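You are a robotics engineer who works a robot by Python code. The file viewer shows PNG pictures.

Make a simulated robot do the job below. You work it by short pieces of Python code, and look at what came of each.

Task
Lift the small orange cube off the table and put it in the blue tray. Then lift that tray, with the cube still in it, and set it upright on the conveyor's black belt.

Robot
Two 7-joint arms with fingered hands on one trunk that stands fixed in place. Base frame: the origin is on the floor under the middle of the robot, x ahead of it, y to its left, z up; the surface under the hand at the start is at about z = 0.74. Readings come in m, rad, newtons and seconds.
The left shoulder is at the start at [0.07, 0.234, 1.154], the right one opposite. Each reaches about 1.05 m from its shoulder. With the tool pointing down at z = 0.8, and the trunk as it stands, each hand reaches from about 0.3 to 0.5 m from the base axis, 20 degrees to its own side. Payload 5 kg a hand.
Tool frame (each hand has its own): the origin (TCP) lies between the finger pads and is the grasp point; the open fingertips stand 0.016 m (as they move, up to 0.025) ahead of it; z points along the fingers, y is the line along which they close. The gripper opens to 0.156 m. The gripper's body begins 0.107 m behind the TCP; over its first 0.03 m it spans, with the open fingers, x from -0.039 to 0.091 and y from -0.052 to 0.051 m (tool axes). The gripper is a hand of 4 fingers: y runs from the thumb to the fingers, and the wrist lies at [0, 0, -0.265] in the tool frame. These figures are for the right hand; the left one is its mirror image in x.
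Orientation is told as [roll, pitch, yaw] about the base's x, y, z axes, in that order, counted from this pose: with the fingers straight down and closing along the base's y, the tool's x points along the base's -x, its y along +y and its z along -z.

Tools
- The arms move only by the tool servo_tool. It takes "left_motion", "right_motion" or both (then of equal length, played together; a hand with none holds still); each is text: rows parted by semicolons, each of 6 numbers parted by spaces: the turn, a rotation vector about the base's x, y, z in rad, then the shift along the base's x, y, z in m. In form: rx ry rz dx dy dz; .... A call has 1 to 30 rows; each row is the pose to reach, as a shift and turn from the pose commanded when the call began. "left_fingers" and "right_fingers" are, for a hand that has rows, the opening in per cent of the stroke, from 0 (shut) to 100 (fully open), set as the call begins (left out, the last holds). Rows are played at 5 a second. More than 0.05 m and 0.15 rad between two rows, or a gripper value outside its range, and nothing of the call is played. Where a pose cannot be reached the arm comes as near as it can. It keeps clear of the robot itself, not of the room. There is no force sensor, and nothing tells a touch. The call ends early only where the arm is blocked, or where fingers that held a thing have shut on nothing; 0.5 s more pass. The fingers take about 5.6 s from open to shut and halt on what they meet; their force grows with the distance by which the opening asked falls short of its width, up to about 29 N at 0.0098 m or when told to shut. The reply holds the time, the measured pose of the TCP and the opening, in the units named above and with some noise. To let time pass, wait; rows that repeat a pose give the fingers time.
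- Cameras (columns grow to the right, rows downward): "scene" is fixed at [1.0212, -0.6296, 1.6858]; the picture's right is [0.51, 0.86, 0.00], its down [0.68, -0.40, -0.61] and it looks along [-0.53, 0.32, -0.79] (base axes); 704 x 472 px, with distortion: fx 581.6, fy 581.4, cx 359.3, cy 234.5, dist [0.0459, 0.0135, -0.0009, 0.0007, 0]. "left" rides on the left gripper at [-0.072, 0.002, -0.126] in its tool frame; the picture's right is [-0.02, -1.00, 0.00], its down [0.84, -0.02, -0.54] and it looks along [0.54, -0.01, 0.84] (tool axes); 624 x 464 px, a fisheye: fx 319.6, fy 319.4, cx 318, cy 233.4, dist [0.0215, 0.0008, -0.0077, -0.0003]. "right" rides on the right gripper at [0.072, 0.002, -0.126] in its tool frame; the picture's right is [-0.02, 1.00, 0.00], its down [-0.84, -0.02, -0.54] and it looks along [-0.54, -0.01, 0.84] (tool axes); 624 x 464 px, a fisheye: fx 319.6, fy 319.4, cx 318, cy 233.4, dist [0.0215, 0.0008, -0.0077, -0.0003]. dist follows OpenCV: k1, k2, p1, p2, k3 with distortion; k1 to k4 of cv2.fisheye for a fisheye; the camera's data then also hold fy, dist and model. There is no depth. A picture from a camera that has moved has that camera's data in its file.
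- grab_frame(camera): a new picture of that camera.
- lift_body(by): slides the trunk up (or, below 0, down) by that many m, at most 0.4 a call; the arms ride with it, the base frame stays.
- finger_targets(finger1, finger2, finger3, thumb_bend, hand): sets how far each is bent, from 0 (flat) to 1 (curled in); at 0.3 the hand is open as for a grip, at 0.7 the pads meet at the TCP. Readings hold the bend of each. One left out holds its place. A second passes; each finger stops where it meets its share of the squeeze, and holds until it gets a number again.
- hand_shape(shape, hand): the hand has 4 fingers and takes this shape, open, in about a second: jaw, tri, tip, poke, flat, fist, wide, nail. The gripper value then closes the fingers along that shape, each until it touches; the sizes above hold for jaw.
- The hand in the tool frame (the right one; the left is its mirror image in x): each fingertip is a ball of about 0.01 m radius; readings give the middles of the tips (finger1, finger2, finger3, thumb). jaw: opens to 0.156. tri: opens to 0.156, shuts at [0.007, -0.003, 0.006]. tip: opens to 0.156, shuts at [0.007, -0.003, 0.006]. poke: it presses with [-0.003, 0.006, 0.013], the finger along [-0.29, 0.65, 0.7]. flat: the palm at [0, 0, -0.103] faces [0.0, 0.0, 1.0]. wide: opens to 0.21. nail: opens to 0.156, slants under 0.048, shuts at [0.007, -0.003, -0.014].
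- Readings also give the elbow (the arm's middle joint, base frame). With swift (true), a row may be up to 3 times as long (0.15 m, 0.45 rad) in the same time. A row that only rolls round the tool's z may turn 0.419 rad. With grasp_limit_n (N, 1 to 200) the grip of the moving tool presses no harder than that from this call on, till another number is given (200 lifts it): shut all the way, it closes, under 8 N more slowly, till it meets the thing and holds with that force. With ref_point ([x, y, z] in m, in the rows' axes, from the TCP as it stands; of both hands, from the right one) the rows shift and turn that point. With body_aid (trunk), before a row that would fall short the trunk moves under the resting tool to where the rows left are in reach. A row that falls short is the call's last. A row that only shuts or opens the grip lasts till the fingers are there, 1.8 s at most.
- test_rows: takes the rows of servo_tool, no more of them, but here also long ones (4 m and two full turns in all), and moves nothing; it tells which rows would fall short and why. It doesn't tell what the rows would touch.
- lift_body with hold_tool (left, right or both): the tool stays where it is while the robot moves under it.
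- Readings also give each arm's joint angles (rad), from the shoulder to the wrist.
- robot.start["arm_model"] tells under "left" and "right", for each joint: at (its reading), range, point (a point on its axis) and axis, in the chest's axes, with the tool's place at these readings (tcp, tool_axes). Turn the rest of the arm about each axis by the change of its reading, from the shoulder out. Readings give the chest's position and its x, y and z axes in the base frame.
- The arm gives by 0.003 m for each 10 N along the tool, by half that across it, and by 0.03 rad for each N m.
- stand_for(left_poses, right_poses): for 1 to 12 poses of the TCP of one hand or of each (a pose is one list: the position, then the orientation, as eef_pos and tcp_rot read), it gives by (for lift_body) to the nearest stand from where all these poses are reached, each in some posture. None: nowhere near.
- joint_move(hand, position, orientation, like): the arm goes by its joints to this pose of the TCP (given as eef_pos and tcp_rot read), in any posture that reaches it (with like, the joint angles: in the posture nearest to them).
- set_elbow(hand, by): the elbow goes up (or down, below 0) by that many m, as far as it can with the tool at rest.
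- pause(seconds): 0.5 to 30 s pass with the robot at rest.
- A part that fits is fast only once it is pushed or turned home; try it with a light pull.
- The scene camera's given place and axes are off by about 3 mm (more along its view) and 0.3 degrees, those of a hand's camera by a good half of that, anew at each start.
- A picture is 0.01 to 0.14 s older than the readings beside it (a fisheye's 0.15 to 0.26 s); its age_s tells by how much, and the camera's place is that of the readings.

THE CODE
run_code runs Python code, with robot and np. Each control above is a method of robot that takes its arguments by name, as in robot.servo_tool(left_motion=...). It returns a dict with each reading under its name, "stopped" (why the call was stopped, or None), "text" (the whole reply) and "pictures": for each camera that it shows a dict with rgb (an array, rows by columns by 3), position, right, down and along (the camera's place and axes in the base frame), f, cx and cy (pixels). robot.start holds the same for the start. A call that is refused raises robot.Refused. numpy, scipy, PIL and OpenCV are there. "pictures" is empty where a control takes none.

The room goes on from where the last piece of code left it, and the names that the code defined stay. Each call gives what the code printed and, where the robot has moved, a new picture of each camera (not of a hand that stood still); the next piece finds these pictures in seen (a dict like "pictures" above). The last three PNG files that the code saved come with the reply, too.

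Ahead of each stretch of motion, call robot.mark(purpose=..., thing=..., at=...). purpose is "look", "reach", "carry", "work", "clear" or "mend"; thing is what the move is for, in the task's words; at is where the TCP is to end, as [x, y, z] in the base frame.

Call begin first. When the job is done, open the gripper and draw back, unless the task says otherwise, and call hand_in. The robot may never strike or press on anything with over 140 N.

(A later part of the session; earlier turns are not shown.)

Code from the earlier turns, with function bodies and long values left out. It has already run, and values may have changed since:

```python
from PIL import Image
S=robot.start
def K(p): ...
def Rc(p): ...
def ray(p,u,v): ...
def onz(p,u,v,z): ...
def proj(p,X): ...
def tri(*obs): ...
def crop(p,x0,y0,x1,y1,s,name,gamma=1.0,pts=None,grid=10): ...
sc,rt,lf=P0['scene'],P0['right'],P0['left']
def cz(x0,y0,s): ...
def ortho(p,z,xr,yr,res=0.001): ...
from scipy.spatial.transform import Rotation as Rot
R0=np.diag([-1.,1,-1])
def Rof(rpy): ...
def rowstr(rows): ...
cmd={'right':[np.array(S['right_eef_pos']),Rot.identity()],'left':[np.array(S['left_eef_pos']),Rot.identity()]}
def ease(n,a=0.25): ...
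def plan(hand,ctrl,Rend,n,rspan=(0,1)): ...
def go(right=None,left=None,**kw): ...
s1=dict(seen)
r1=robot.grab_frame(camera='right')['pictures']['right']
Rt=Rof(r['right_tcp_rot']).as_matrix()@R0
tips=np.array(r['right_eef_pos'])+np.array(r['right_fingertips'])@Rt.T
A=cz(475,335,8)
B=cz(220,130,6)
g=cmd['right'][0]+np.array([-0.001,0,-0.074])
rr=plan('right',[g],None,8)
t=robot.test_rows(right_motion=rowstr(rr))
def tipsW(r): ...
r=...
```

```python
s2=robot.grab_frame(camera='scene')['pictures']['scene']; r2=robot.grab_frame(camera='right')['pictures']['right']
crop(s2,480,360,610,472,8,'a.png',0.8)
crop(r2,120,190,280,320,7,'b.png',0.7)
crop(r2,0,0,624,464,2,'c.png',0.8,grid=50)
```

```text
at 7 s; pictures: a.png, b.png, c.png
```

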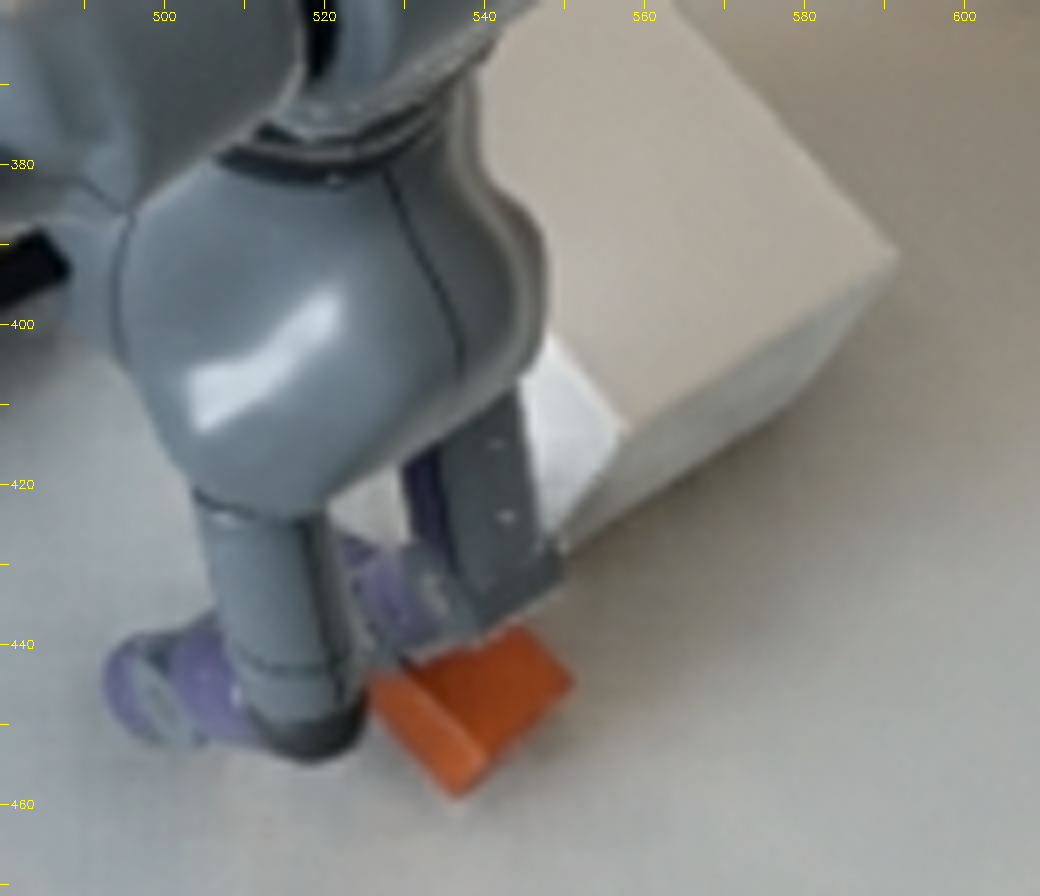

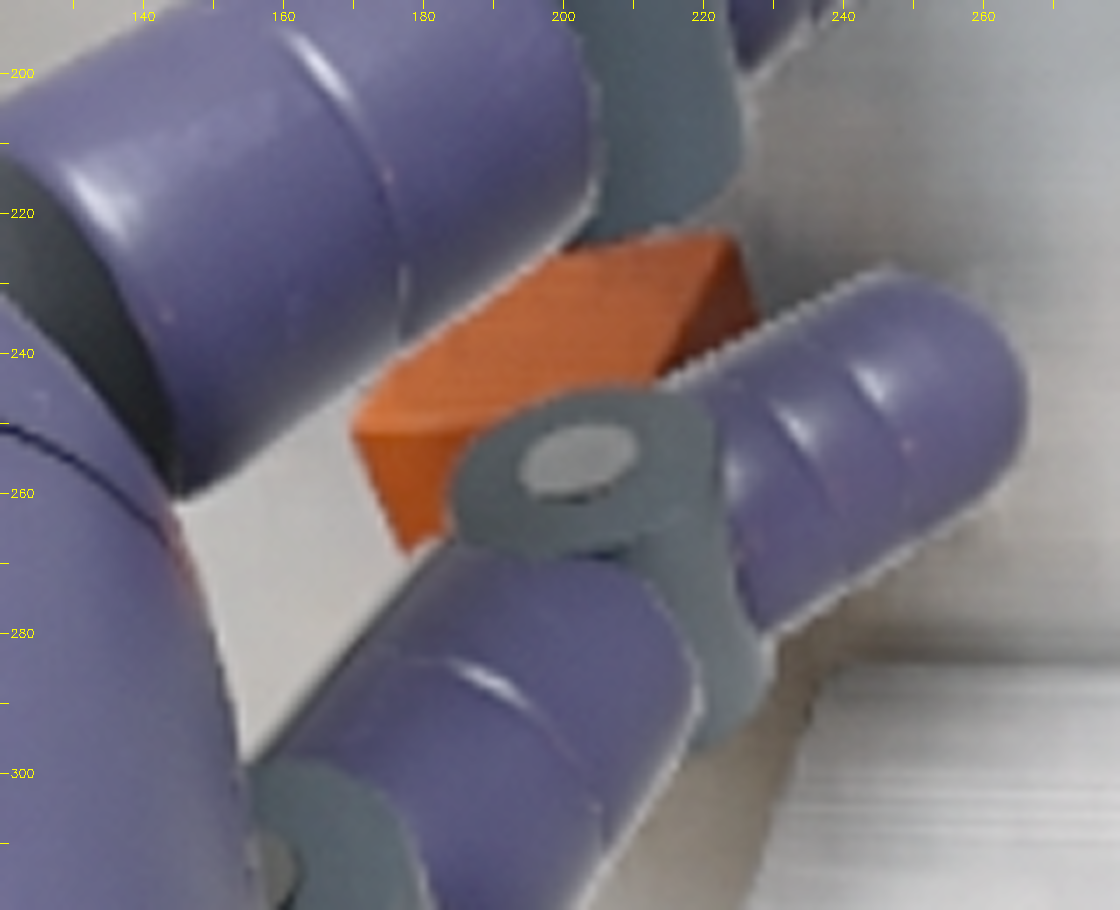

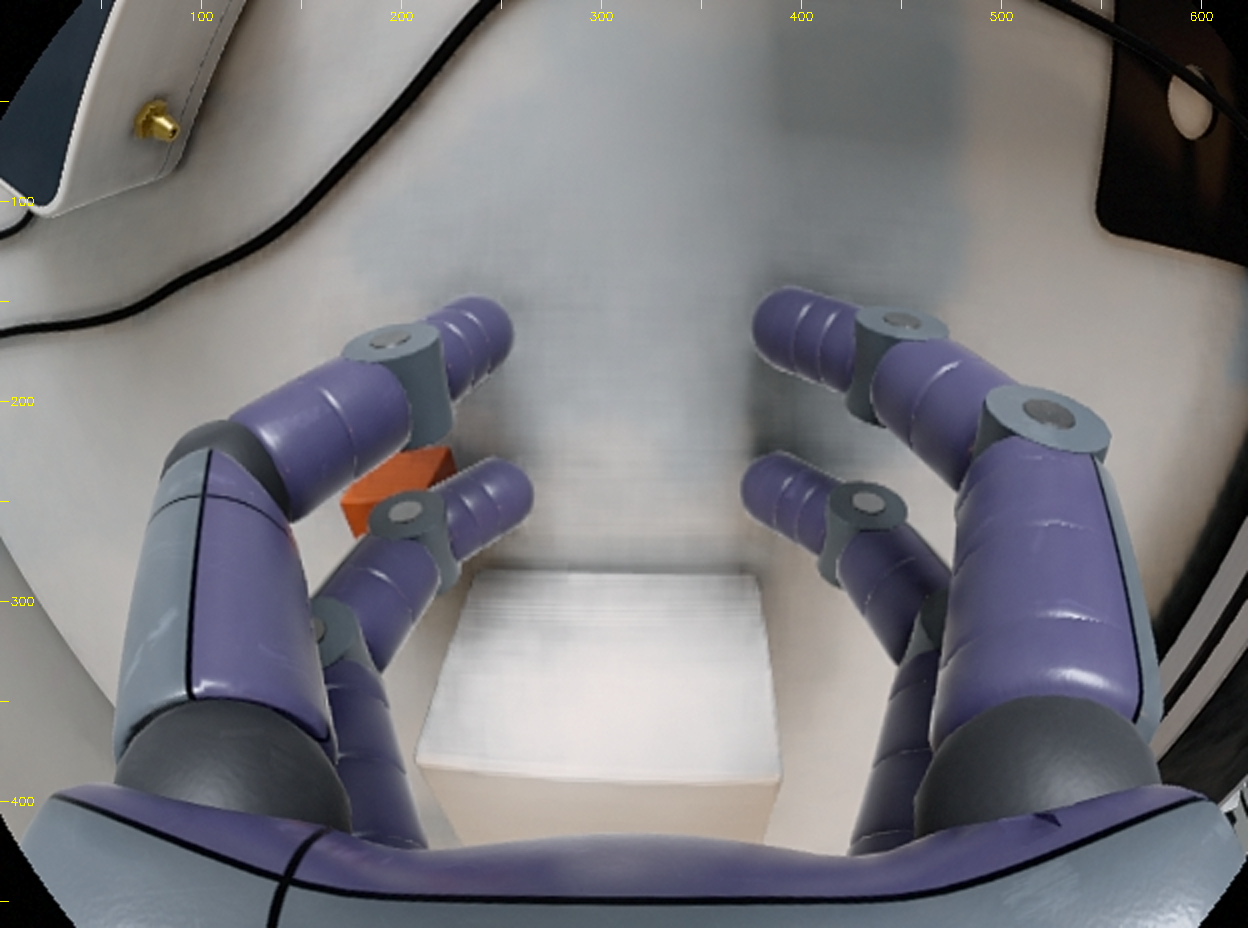

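```python
A=cz(480,360,8);B=cz(120,190,7)
print('sc top',[onz(s2,*A(*q),0.765) for q in [(412,675),(484,750),(577,682)]])
print('sc bot',[onz(s2,*A(*q),0.74) for q in [(368,705),(457,802)]])
print('rt top',[onz(r2,*B(*q),0.765) for q in [(351,428),(405,556)]],'bot',onz(r2,*B(728,230),0.74))
print('box bottom',onz(r2,236,285,0.74),onz(r2,378,288,0.74))
print('pump',onz(r2,88,88,0.74),tri((r1,152,47),(r2,72,59)))
p,R=cmd['right']
for yaw in (90,80,45,0):
  for tilt in (10,12,14,16,18,20,25):
    Rn=Rot.from_euler('y',-np.radians(tilt))*Rot.from_euler('z',np.radians(yaw))
    tcp=np.array([0.905,-0.236,0.755])-Rn.as_matrix()@R0@np.array([-0.022,0,0.006])
    rows=[np.r_[(Rn*R.inv()).as_rotvec(),tcp+[0,0,dz]-p] for dz in (0.06,0)]
    print(yaw,tilt,robot.test_rows(right_motion=rowstr(rows))['text'][:260].split('\n')[0],robot.stand_for(right_poses=[[*tcp,*Rn.as_euler('xyz')]])['text'])
```

```text
sc top [array([ 0.8969, -0.2445,  0.765 ]), array([ 0.9146, -0.2421,  0.765 ]), array([ 0.9139, -0.2179,  0.765 ])]
sc bot [array([ 0.8936, -0.2455,  0.74  ]), array([ 0.9165, -0.243 ,  0.74  ])]
rt top [array([ 0.9114, -0.2477,  0.765 ]), array([ 0.9104, -0.2354,  0.765 ])] bot [ 0.8877 -0.2501  0.74  ]
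box bottom [ 0.8886 -0.2028  0.74  ] [ 0.7977 -0.2028  0.74  ]
pump [ 0.9575 -0.3362  0.74  ] (array([ 0.9412, -0.3516,  0.7662]), [0.0008, 0.0008])
90 10 right hand would fall short: row 1, 2 (row 1: the arm is stretched; short by 0.035 m and 0.052 rad; the last pose is in reach with the trunk moved by -0.1 m; with body_aid the robot looks for a place from which the rows are in reach) by: None
90 12 right hand would fall short: row 1, 2 (row 1: joint 4 at its end (1 is at the shoulder); short by 0.011 m and 0.017 rad; the last pose is in reach with the trunk moved by -0.05 m; with body_aid the robot looks for a place from which the rows are in reach) by: None
90 14 every row is in reach by: None
90 16 every row is in reach by: None
90 18 every row is in reach by: None
90 20 every row is in reach by: -0.1
90 25 every row is in reach by: -0.1
80 10 right hand would fall short: row 1, 2 (row 1: joint 4 at its end (1 is at the shoulder); short by 0.027 m and 0.07 rad; the last pose is in reach with the trunk moved by -0.05 m; with body_aid the robot looks for a place from which the rows are in reach) by: None
80 12 right hand would fall short: row 2 (row 2: joint 5 at its end (1 is at the shoulder); short by 0.041 m and 0.0 rad; another posture of the arm reaches the last pose; with body_aid the robot looks for a place from which the rows are in reach) by: None
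80 14 every row is in reach by: None
80 16 every row is in reach by: None
80 18 every row is in reach by: None
80 20 every row is in reach by: -0.1
80 25 every row is in reach by: -0.1
45 10 right hand would fall short: row 2 (row 2: joint 5 at its end (1 is at the shoulder); short by 0.02 m and 0.0 rad; another posture of the arm reaches the last pose; with body_aid the robot looks for a place from which the rows are in reach) by: None
45 12 every row is in reach by: None
45 14 every row is in reach by: None
45 16 every row is in reach by: -0.1
45 18 every row is in reach by: -0.1
45 20 every row is in reach by: -0.1
45 25 every row is in reach by: -0.1
0 10 every row is in reach by: None
0 12 every row is in reach by: None
0 14 every row is in reach by: None
0 16 every row is in reach by: -0.1
0 18 every row is in reach by: -0.1
0 20 every row is in reach by: -0.1
0 25 every row is in reach by: -0.1
at 7 s; pictures: scene
```

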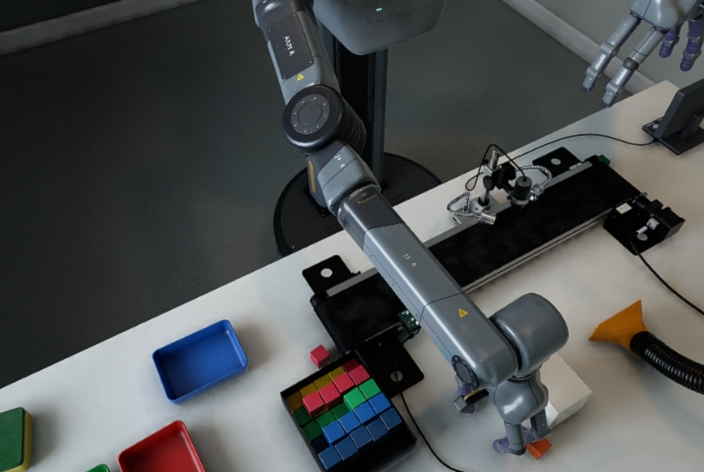

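```python
M=S['arm_model']['right']
def fk(q):
    T=np.eye(4); pts=[]
    for i in range(7):
        a=np.array(M['axis'][i]);pt=np.array(M['point'][i]);R_=Rot.from_rotvec(a/np.linalg.norm(a)*(q[i]-M['at'][i])).as_matrix()
        pts.append(T[:3,:3]@pt+T[:3,3])
        Ti=np.eye(4);Ti[:3,:3]=R_;Ti[:3,3]=pt-R_@pt;T=T@Ti
    return np.array(pts),T[:3,:3]@np.array(M['tcp'])+T[:3,3]
q=np.array(r['right_joint angles']); print(fk(q)[1]+r['chest position'],r['right_eef_pos'])
for e in (0.035,0.1,0.2,0.25,0.3,0.447):
    q2=q.copy();q2[3]=e;pts,_=fk(q2);print(e,np.linalg.norm(pts[5]-pts[1]))
for tilt in (9,10,11,12,13,14,15):
    Rn=Rot.from_euler('z',np.radians(4))*Rot.from_euler('y',-np.radians(tilt))*Rot.from_euler('z',np.pi/2)
    Tm=Rn.as_matrix()@R0
    tcp=np.array([0.899,-0.236,0.755])-Tm@np.array([-0.022,0,0.006]); w=tcp+Tm@[0,0,-0.265]
    print(tilt,tcp,[round(np.linalg.norm(w+[0,0,dz]-[0.07,-0.2333,1.1535+b]),4) for b in (0,-0.11) for dz in (0,0.04)])
```

```text
[ 0.833  -0.2656  0.7623] [0.8318, -0.2673, 0.7612]
0.035 0.7770336622811657
0.1 0.7765769328630028
0.2 0.7742892979396749
0.25 0.7724265713965377
0.3 0.7700860690918537
0.447 0.7604536166605315
9 [ 0.8996 -0.258   0.7609] [np.float64(0.7995), np.float64(0.7939), np.float64(0.789), np.float64(0.789)]
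10 [ 0.8995 -0.258   0.7609] [np.float64(0.7951), np.float64(0.7894), np.float64(0.7844), np.float64(0.7843)]
11 [ 0.8994 -0.258   0.7609] [np.float64(0.7906), np.float64(0.7849), np.float64(0.7798), np.float64(0.7797)]
12 [ 0.8993 -0.258   0.7609] [np.float64(0.7863), np.float64(0.7805), np.float64(0.7752), np.float64(0.775)]
13 [ 0.8992 -0.258   0.7608] [np.float64(0.7819), np.float64(0.776), np.float64(0.7707), np.float64(0.7704)]
14 [ 0.8991 -0.258   0.7608] [np.float64(0.7776), np.float64(0.7716), np.float64(0.7661), np.float64(0.7658)]
15 [ 0.899  -0.2581  0.7608] [np.float64(0.7733), np.float64(0.7673), np.float64(0.7616), np.float64(0.7613)]
at 7 s; pictures: none, as the robot has not moved
```

```python
Rn=Rot.from_euler('z',np.radians(4))*Rot.from_euler('y',-np.radians(15.2))*Rot.from_euler('z',np.pi/2)
p=cmd['right'][0]
pre=[0.900,-0.258,0.808]
rr=plan('right',[p+[0,0,0.06],p+[0.02,0.003,0.066],pre],Rn,11,rspan=(0.15,0.95))
t=robot.test_rows(right_motion=rowstr(np.vstack([rr,rr[-1]-[0,0,0,0,0,0.02],rr[-1]-[0,0,0,0,0,0.045]]))); print(t['text']); print(rr)
if t['text'].startswith('every row'):
    robot.mark(purpose='mend',thing='small orange cube',at=pre)
    r=go(rr,right_fingers=28); print(tipsW(r))
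    r3=robot.grab_frame(camera='right')['pictures']['right']
    crop(r3,220,130,420,300,6,'a.png',0.8,pts=proj(r3,tipsW(r)))
```

```text
right max step 0.0123 0.0311
every row is in reach
right fingertips at the last pose, as now bent (base frame): [[0.868, -0.283, 0.748], [0.865, -0.239, 0.748], [0.935, -0.234, 0.767], [0.938, -0.278, 0.767]]
[[ 0.     -0.      0.      0.      0.      0.0034]
 [ 0.     -0.      0.      0.0003  0.0001  0.0126]
 [ 0.0007 -0.0193  0.0063  0.0015  0.0002  0.0245]
 [ 0.0017 -0.0489  0.016   0.0042  0.0006  0.0365]
 [ 0.0027 -0.0784  0.0256  0.0096  0.0014  0.0474]
 [ 0.0038 -0.108   0.0353  0.0191  0.0027  0.0548]
 [ 0.0048 -0.1375  0.0449  0.031   0.0043  0.0566]
 [ 0.0058 -0.1671  0.0546  0.043   0.006   0.0548]
 [ 0.0068 -0.196   0.064   0.0544  0.0075  0.0514]
 [ 0.0074 -0.2128  0.0695  0.0629  0.0086  0.0483]
 [ 0.0074 -0.2128  0.0695  0.066   0.009   0.047 ]]
stopped: None
clock: 9.6
left_eef_pos: [0.5587, 0.1809, 1.0781]
left_tcp_rot: [0.001, 0.0, 0.0]
left_finger_gap: 0.156
left_shape: jaw
left_bend: [0.3, 0.3, 0.3, 0.3]
left_fingertips: [[-0.0217, 0.0884, 0.0062], [0.0216, 0.0878, 0.0063], [0.0217, -0.0878, 0.0059], [-0.0222, -0.0873, 0.0055]]
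left_joint angles: [1.885, 0.923, -1.539, 1.676, -1.347, 1.829, -0.785]
left_elbow: [0.2958, 0.495, 1.2264]
right_eef_pos: [0.9008, -0.258, 0.8079]
right_tcp_rot: [-0.261, 0.0, 1.641]
right_finger_gap: 0.0433
right_shape: jaw
right_bend: [0.59, 0.59, 0.59, 0.59]
right_fingertips: [[0.0222, 0.0314, 0.0057], [-0.022, 0.0311, 0.0057], [-0.0214, -0.0319, 0.0064], [0.0218, -0.031, 0.0053]]
right_joint angles: [1.351, 0.291, -1.011, 0.354, -2.089, 1.274, -0.061]
right_elbow: [0.4086, -0.3078, 1.0948]
right joints allow a turn about the tool's z of: [2.967, -2.967]
trunk travel left (down, up): [-0.54, 0.4]
chest position: [0.0003, 0.0001, 1.1535]
chest axes: [[1.0, 0.0, -0.0003], [0.0, 1.0, -0.0001], [0.0003, 0.0001, 1.0]]
[[ 0.8736 -0.2822  0.7943]
 [ 0.8708 -0.2381  0.7944]
 [ 0.9317 -0.2344  0.8099]
 [ 0.9336 -0.2775  0.8108]]
at 10 s; pictures: scene, right, a.png
```

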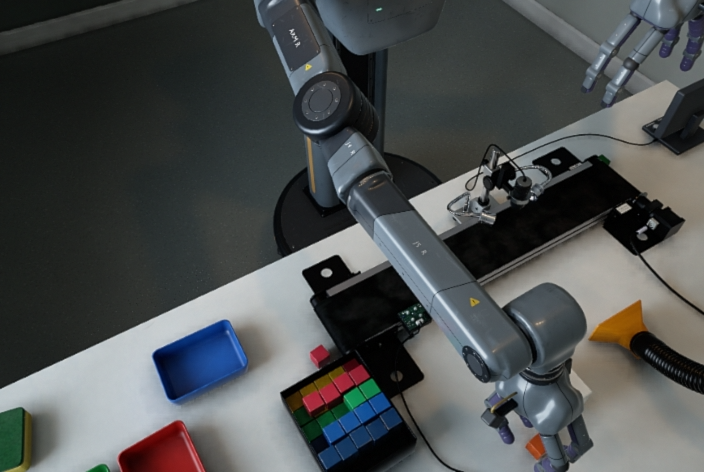

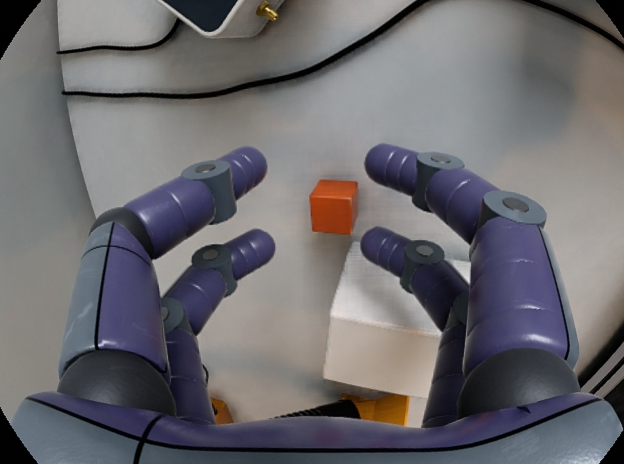

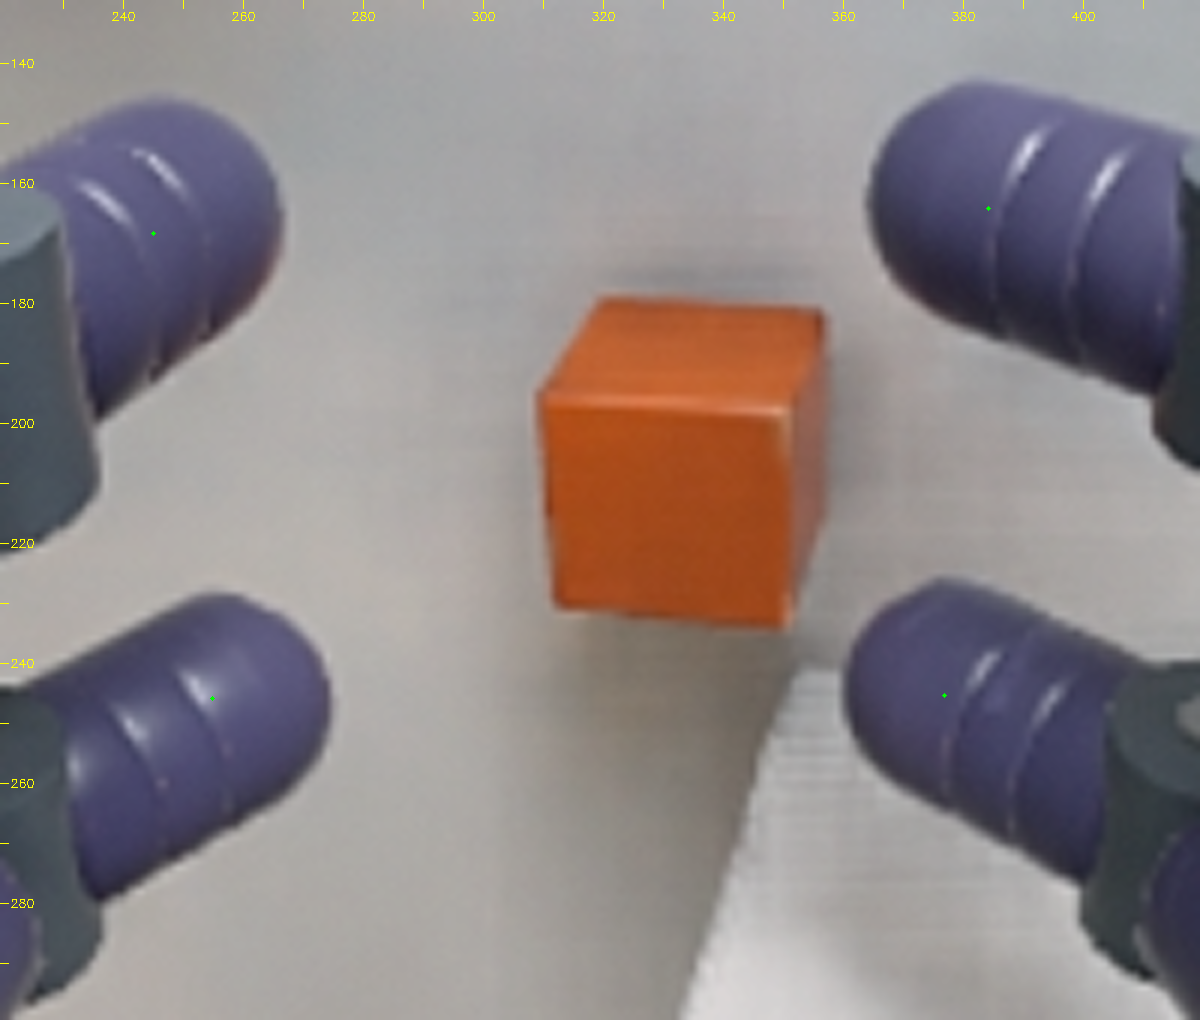

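```python
B=cz(220,130,6)
fs=[robot.grab_frame(camera='right')['pictures']['right'] for _ in range(4)]
for f in fs:
    top=np.array([onz(f,*B(*q),0.7645) for q in [(537,398),(790,410),(789,630),(554,607)]])
    print(f['position'],top.mean(0),np.linalg.norm(top-np.roll(top,1,0),axis=1),np.degrees(np.arctan2(*(top[0]-top[1]+top[3]-top[2])[1::-1])),[onz(f,*B(*q),0.7395) for q in [(600,296),(828,309)]])
print('box corner',tri((r3,*B(797,670)),(r1,*B(255,567)),(r2,*B(112,930))))
print('cube bottom corner',tri((r3,*B(828,309)),(r2,*cz(120,190,7)(728,230))),'top corner',tri((r3,*B(537,398)),(r2,*cz(120,190,7)(351,428))))
```

```text
[ 0.87   -0.3327  0.9302] [ 0.902  -0.233   0.7645] [0.0249 0.0258 0.0255 0.0255] 6.626604246775315 [array([ 0.9162, -0.2446,  0.7395]), array([ 0.8907, -0.2473,  0.7395])]
[ 0.87   -0.3327  0.9302] [ 0.902  -0.233   0.7645] [0.0249 0.0258 0.0255 0.0255] 6.626604246775315 [array([ 0.9162, -0.2446,  0.7395]), array([ 0.8907, -0.2473,  0.7395])]
[ 0.87   -0.3327  0.9302] [ 0.902  -0.233   0.7645] [0.0249 0.0258 0.0255 0.0255] 6.626604246775315 [array([ 0.9162, -0.2446,  0.7395]), array([ 0.8907, -0.2473,  0.7395])]
[ 0.87   -0.3327  0.9302] [ 0.902  -0.233   0.7645] [0.0249 0.0258 0.0255 0.0255] 6.626604246775315 [array([ 0.9162, -0.2446,  0.7395]), array([ 0.8907, -0.2473,  0.7395])]
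box corner (array([ 0.8893, -0.1979,  0.7346]), [0.0016, 0.0013, 0.0003])
cube bottom corner (array([ 0.8919, -0.2434,  0.7298]), [0.0005, 0.0005]) top corner (array([ 0.9193, -0.2387,  0.7538]), [0.0006, 0.0006])
at 10 s; pictures: none, as the robot has not moved
```

```python
p,R=cmd['right']
g=p+np.array([0.0008,0.0025,-0.0438])
rr=plan('right',[g],Rot.from_euler('z',np.radians(2))*R,7)
t=robot.test_rows(right_motion=rowstr(rr)); print(t['text'])
def brief(r):
    print('stopped',r['stopped'],'t',r['clock'],'pos',r['right_eef_pos'],'rot',r['right_tcp_rot'],'gap',r['right_finger_gap'],'bend',r['right_bend'],'q',r['right_joint angles'],'chest',r['chest position']); print(tipsW(r))
import io,contextlib
def goq(*a,**k):
    with contextlib.redirect_stdout(io.StringIO()): r=go(*a,**k)
    brief(r); return r
if t['text'].startswith('every row'):
    robot.mark(purpose='reach',thing='small orange cube',at=g.tolist())
    r=goq(rr)
    r4=robot.grab_frame(camera='right')['pictures']['right']
    crop(r4,220,130,420,300,6,'a.png',0.8,pts=proj(r4,tipsW(r)))
```

```text
right max step 0.0077 0.0061
every row is in reach
right fingertips at the last pose, as now bent (base frame): [[0.875, -0.281, 0.751], [0.87, -0.237, 0.751], [0.931, -0.231, 0.767], [0.934, -0.274, 0.767]]
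stopped None t 11.5 pos [0.9014, -0.2551, 0.765] rot [-0.265, 0.005, 1.675] gap 0.0433 bend [0.59, 0.59, 0.59, 0.59] q [1.333, 0.218, -1.0, 0.201, -2.082, 1.18, -0.164] chest [0.0001, 0.0002, 1.1535]
[[ 0.8751 -0.2802  0.7514]
 [ 0.8708 -0.2363  0.7512]
 [ 0.9315 -0.2304  0.7671]
 [ 0.9348 -0.2735  0.7681]]
at 11 s; pictures: scene, right, a.png
```

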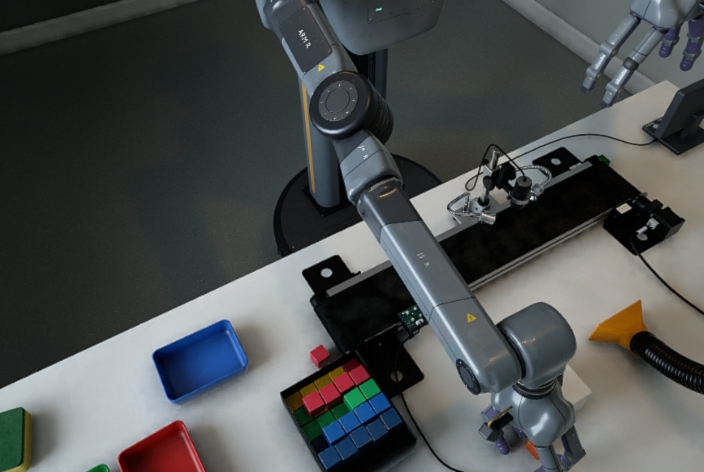

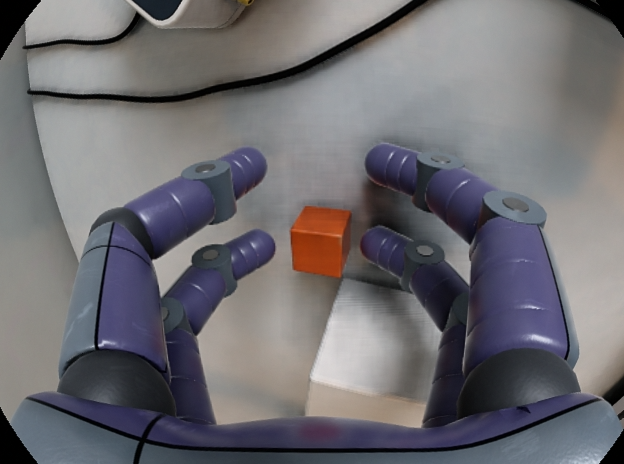

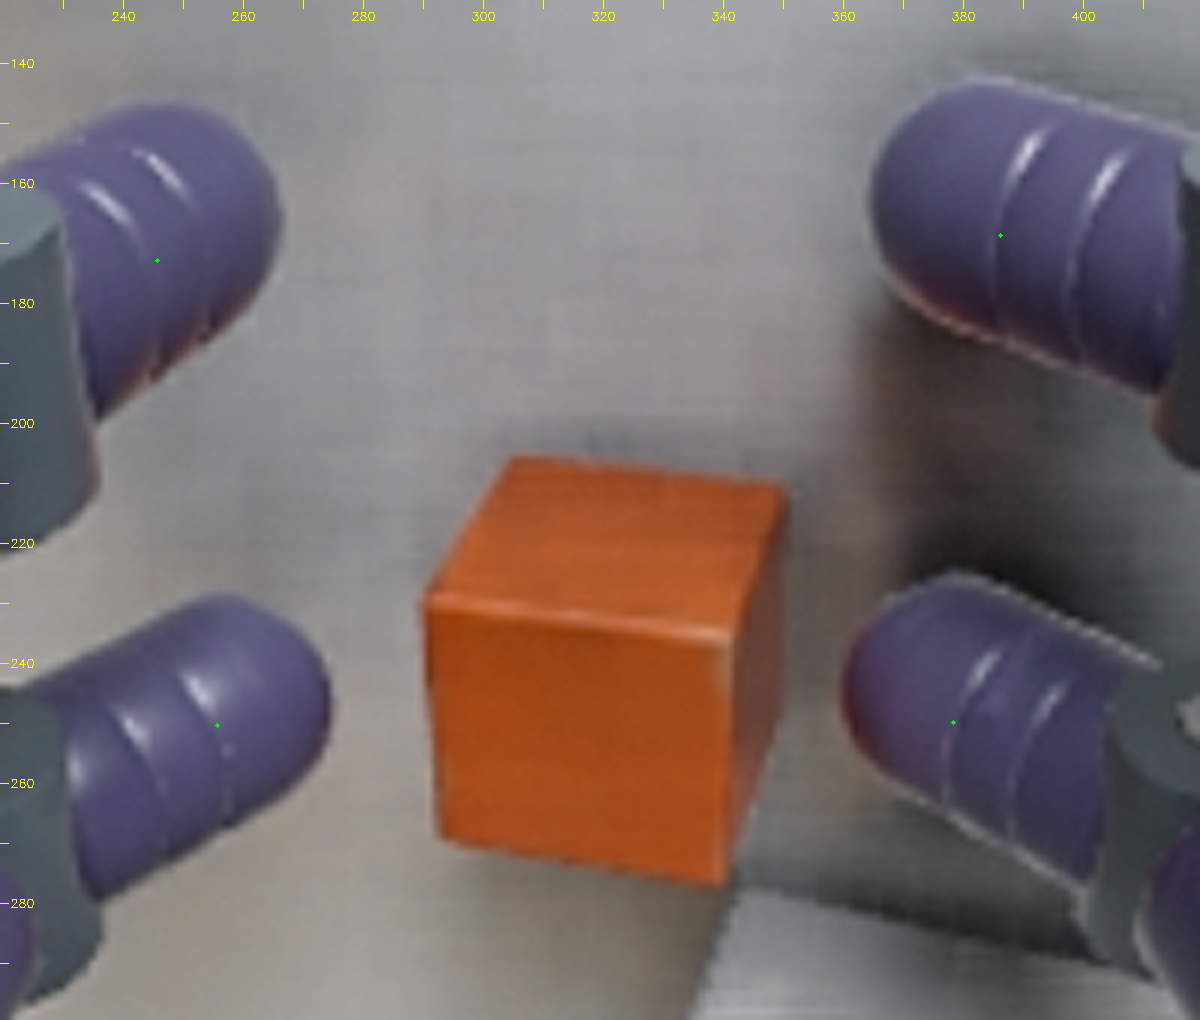

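```python
p,R=cmd['right']
g=p+np.array([-0.0005,0,-0.003])
rr=plan('right',[g],None,3); rr=np.vstack([rr]+[rr[-1:]]*4)
robot.mark(purpose='reach',thing='small orange cube',at=g.tolist())
r=goq(rr,right_fingers=9,grasp_limit_n=10); print(r['right_fingertips'])
r5=robot.grab_frame(camera='right')['pictures']['right']
crop(r5,220,130,420,300,6,'a.png',0.8,pts=proj(r5,tipsW(r)))
```

```text
right max step 0.0012 0.0
stopped None t 17.8 pos [0.9002, -0.2566, 0.7623] rot [-0.265, 0.003, 1.675] gap 0.0212 bend [0.72, 0.65, 0.65, 0.66] q [1.326, 0.227, -1.002, 0.22, -2.082, 1.18, -0.155] chest [0.0, 0.0002, 1.1535]
[[ 0.8958 -0.2792  0.76  ]
 [ 0.8797 -0.2368  0.7505]
 [ 0.9186 -0.2336  0.7628]
 [ 0.9135 -0.277   0.7631]]
[[0.022, 0.0071, 0.0005], [-0.0219, 0.0207, 0.0065], [-0.021, -0.0201, 0.0049], [0.0217, -0.0109, 0.0022]]
at 18 s; pictures: scene, right, a.png
```

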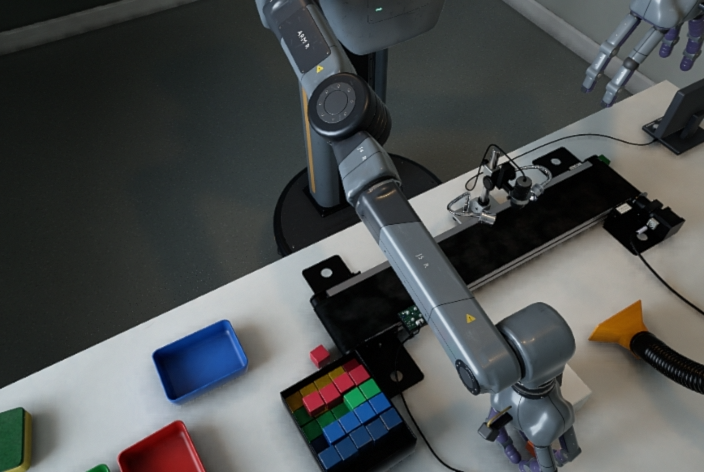

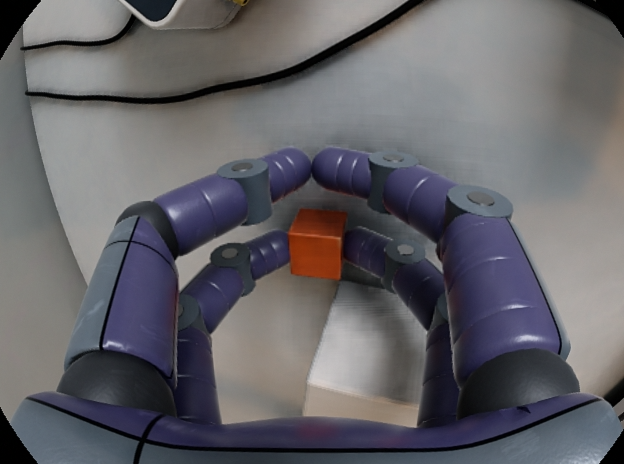

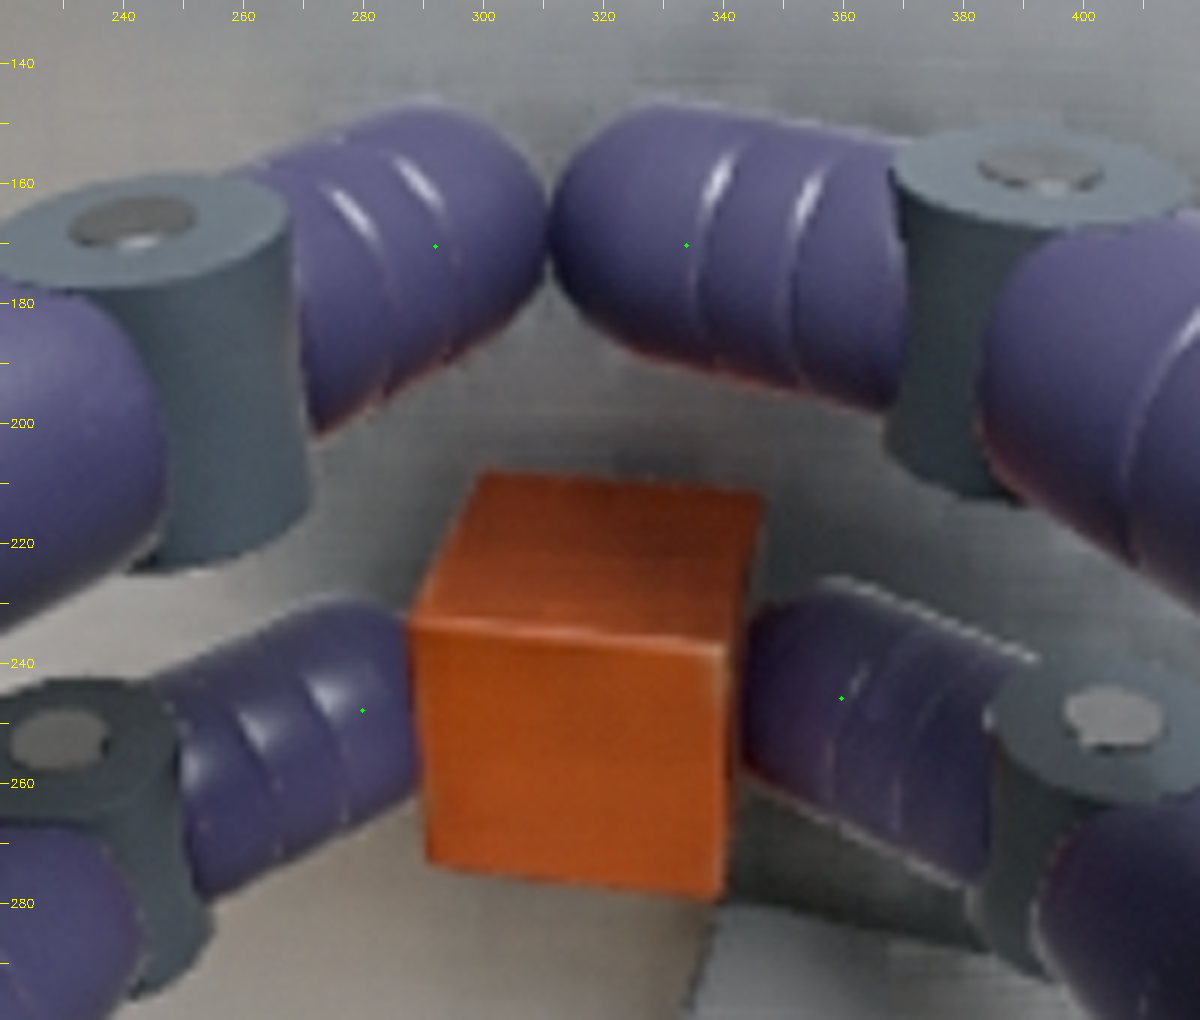

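```python
p,R=cmd['right']
g=p+np.array([-0.012,-0.008,0.06])
rr=plan('right',[p+[0,0,0.03],g],None,6)
robot.mark(purpose='carry',thing='small orange cube',at=g.tolist())
r=goq(rr); print(r['right_fingertips'])
r6=robot.grab_frame(camera='right')['pictures']['right']
crop(r6,220,130,420,300,6,'a.png',0.8,pts=proj(r6,tipsW(r)))
```

```text
right max step 0.0127 0.0
stopped None t 19.7 pos [0.8879, -0.2645, 0.8209] rot [-0.268, 0.005, 1.675] gap 0.0212 bend [0.72, 0.65, 0.65, 0.66] q [1.321, 0.387, -1.031, 0.529, -2.063, 1.318, -0.031] chest [0.0003, 0.0001, 1.1535]
[[ 0.8835 -0.2871  0.8186]
 [ 0.8675 -0.2447  0.809 ]
 [ 0.9063 -0.2415  0.8214]
 [ 0.9012 -0.2849  0.8218]]
[[0.022, 0.0071, 0.0005], [-0.0219, 0.0207, 0.0065], [-0.021, -0.0201, 0.0049], [0.0217, -0.0109, 0.0022]]
at 20 s; pictures: scene, right, a.png
```

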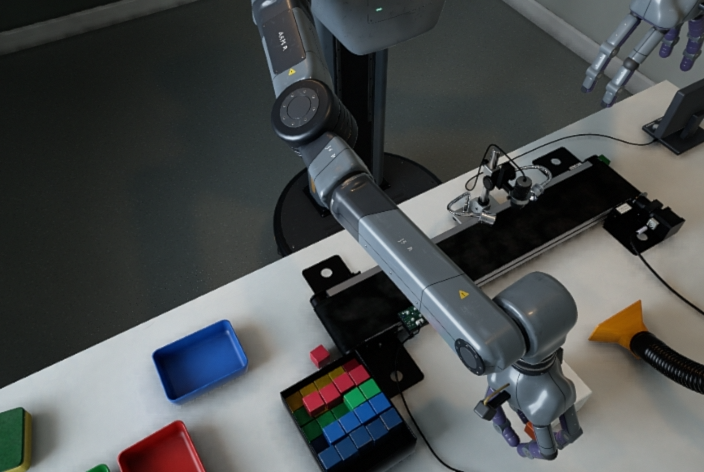

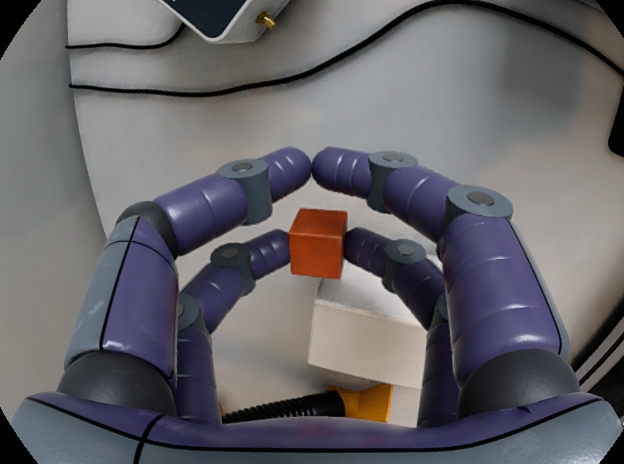

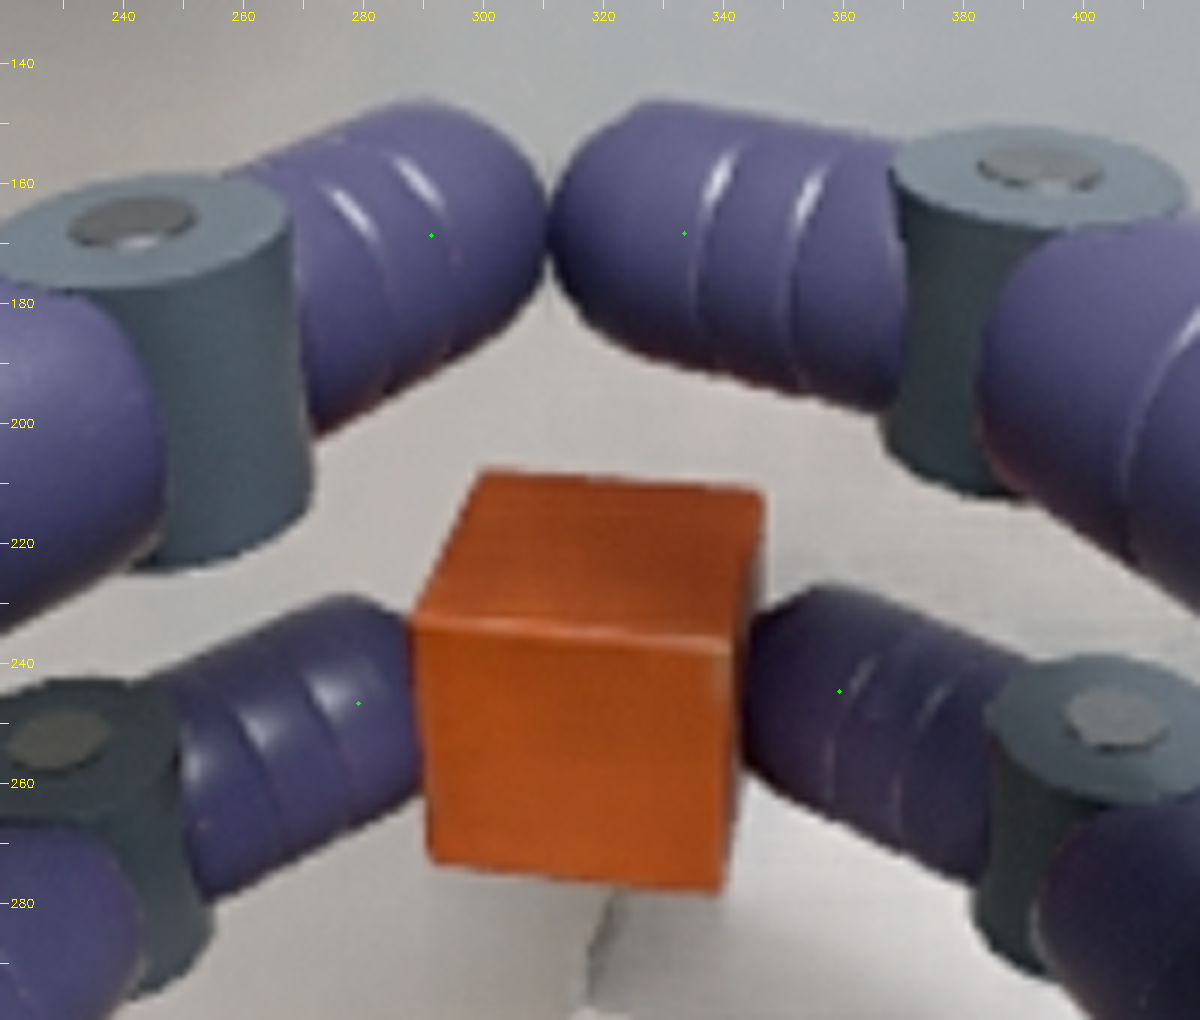

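```python
from scipy.optimize import least_squares
B=cz(220,130,6)
def toolcam(p,r):
    Tm=Rof(r['right_tcp_rot']).as_matrix()@R0; q=dict(p)
    q['position']=Tm.T@(p['position']-np.array(r['right_eef_pos']))
    for k in ('right','down','along'): q[k]=Tm.T@p[k]
    return q
tc=toolcam(r6,r); print(tc['position'],tc['right'],tc['down'],tc['along'])
tc['position']=np.array([0.072,0.002,-0.126])
def onx(p,u,v,x):
    o,d=ray(p,u,v); return o+d*(x-o[0])/d[0]
for n,(u,v),x in [('f1 dip',B(1040,160),0.034),('th dip',B(133,222),0.034),('f2 dip',B(1113,716),-0.011),('f3 dip',B(58,738),-0.011),('f1 pip',(481,199),0.037),('f1 dip low',B(975,455),0.011)]:
    print(n,onx(tc,u,v,x))
# cube pnp (base frame)
h=0.0125
obj=np.array([[h,-h,h],[-h,-h,h],[-h,h,h],[h,h,h],[h,-h,-h],[-h,-h,-h]])
uv=np.array([B(*q) for q in [(410,618),(733,645),(724,893),(429,862),(481,466),(768,492)]])
f=lambda x:(proj(r6,Rot.from_euler('xyz',x[3:]).apply(obj)+x[:3])-uv).ravel()
s=least_squares(f,[0.887,-0.243,0.812,0,0,0.1]); print('cube',s.x[:3],np.degrees(s.x[3:]),s.fun)
Tm=Rof(r['right_tcp_rot']).as_matrix()@R0
cube_t=Tm.T@(s.x[:3]-r['right_eef_pos']); cubeR_t=Tm.T@Rot.from_euler('xyz',s.x[3:]).as_matrix(); print(cube_t)
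# tray rim fit
def rim(cx,cy,yaw,w,l,z,rad=0.012,n=400):
    pts=[]
    for i,(sx,sy) in enumerate([(1,1),(-1,1),(-1,-1),(1,-1)]):
        a=np.linspace(i*np.pi/2,(i+1)*np.pi/2,8); pts+=list(np.c_[sx*(w/2-rad)+rad*np.cos(a),sy*(l/2-rad)+rad*np.sin(a)])
    pts=np.array(pts+pts[:1]); L=np.r_[0,np.cumsum(np.linalg.norm(np.diff(pts,axis=0),axis=1))]; t=np.linspace(0,L[-1],n)
    pts=np.c_[np.interp(t,L,pts[:,0]),np.interp(t,L,pts[:,1]),np.zeros(n)]
    return Rot.from_euler('z',yaw).apply(pts)+[cx,cy,z]
def sdf(P,cx,cy,yaw,w,l,rad=0.012):
    q=np.abs(Rot.from_euler('z',-yaw).apply(P-[cx,cy,0])[:,:2])-[w/2-rad,l/2-rad]
    return np.linalg.norm(np.maximum(q,0),axis=1)+np.minimum(q.max(1),0)-rad
Bs=cz(140,305,8);Cs=cz(170,95,8)
ps=[Bs(*q) for q in [(200,325),(400,232),(600,138),(760,222),(830,362),(780,520),(550,640),(340,745),(190,675),(120,480)]]
pr=[Cs(*q) for q in [(250,152),(600,132),(880,122),(1020,280),(1026,650),(900,784),(600,788),(300,792),(158,650),(102,330)]]
f=lambda x:sdf(np.array([onz(sc,*q,x[5]) for q in ps]+[onz(rt,*q,x[5]) for q in pr]),*x[:5])
s=least_squares(f,[0.498,-0.635,0,0.105,0.14,0.77]); tray=s.x; print('tray',s.x,s.fun)
sn=robot.grab_frame(camera='scene')['pictures']['scene']
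crop(sn,140,305,270,415,8,'a.png',0.7,pts=proj(sn,rim(*tray,n=80)))
crop(rt,170,95,310,205,8,'b.png',0.7,pts=proj(rt,rim(*tray,n=80)))
crop(lf,560,140,624,240,10,'c.png',0.7,pts=proj(lf,rim(*tray,n=80)))
```

```text
[ 0.0718  0.0013 -0.1263] [-0.0228  0.9997 -0.0027] [-0.8382 -0.0205 -0.5449] [-0.5449 -0.0101  0.8384]
f1 dip [ 0.034   0.0286 -0.0172]
th dip [ 0.034  -0.0248 -0.0244]
f2 dip [-0.011   0.0395 -0.0125]
f3 dip [-0.011  -0.0397 -0.0126]
f1 pip [ 0.037   0.044  -0.0573]
f1 dip low [ 0.011   0.0271 -0.0121]
cube [ 0.8878 -0.2433  0.8124] [ 0.0844 -5.1143  5.2069] [ 0.319  -0.2365 -0.0836  0.0905 -0.3166  0.4502  0.1786  0.2713  0.3841
  0.0435 -0.4848 -0.6205]
[-0.0211  0.0002  0.0086]
tray [ 0.4985 -0.6354 -0.0233  0.1049  0.1397  0.7714] [-0.0002  0.      0.0005  0.0008  0.0011 -0.0005  0.0007  0.0009 -0.0004
 -0.001   0.0005 -0.0003 -0.0006 -0.0006 -0.0013 -0.0001 -0.0002 -0.0008
  0.0007  0.0008]
at 22 s; pictures: a.png, b.png, c.png
```

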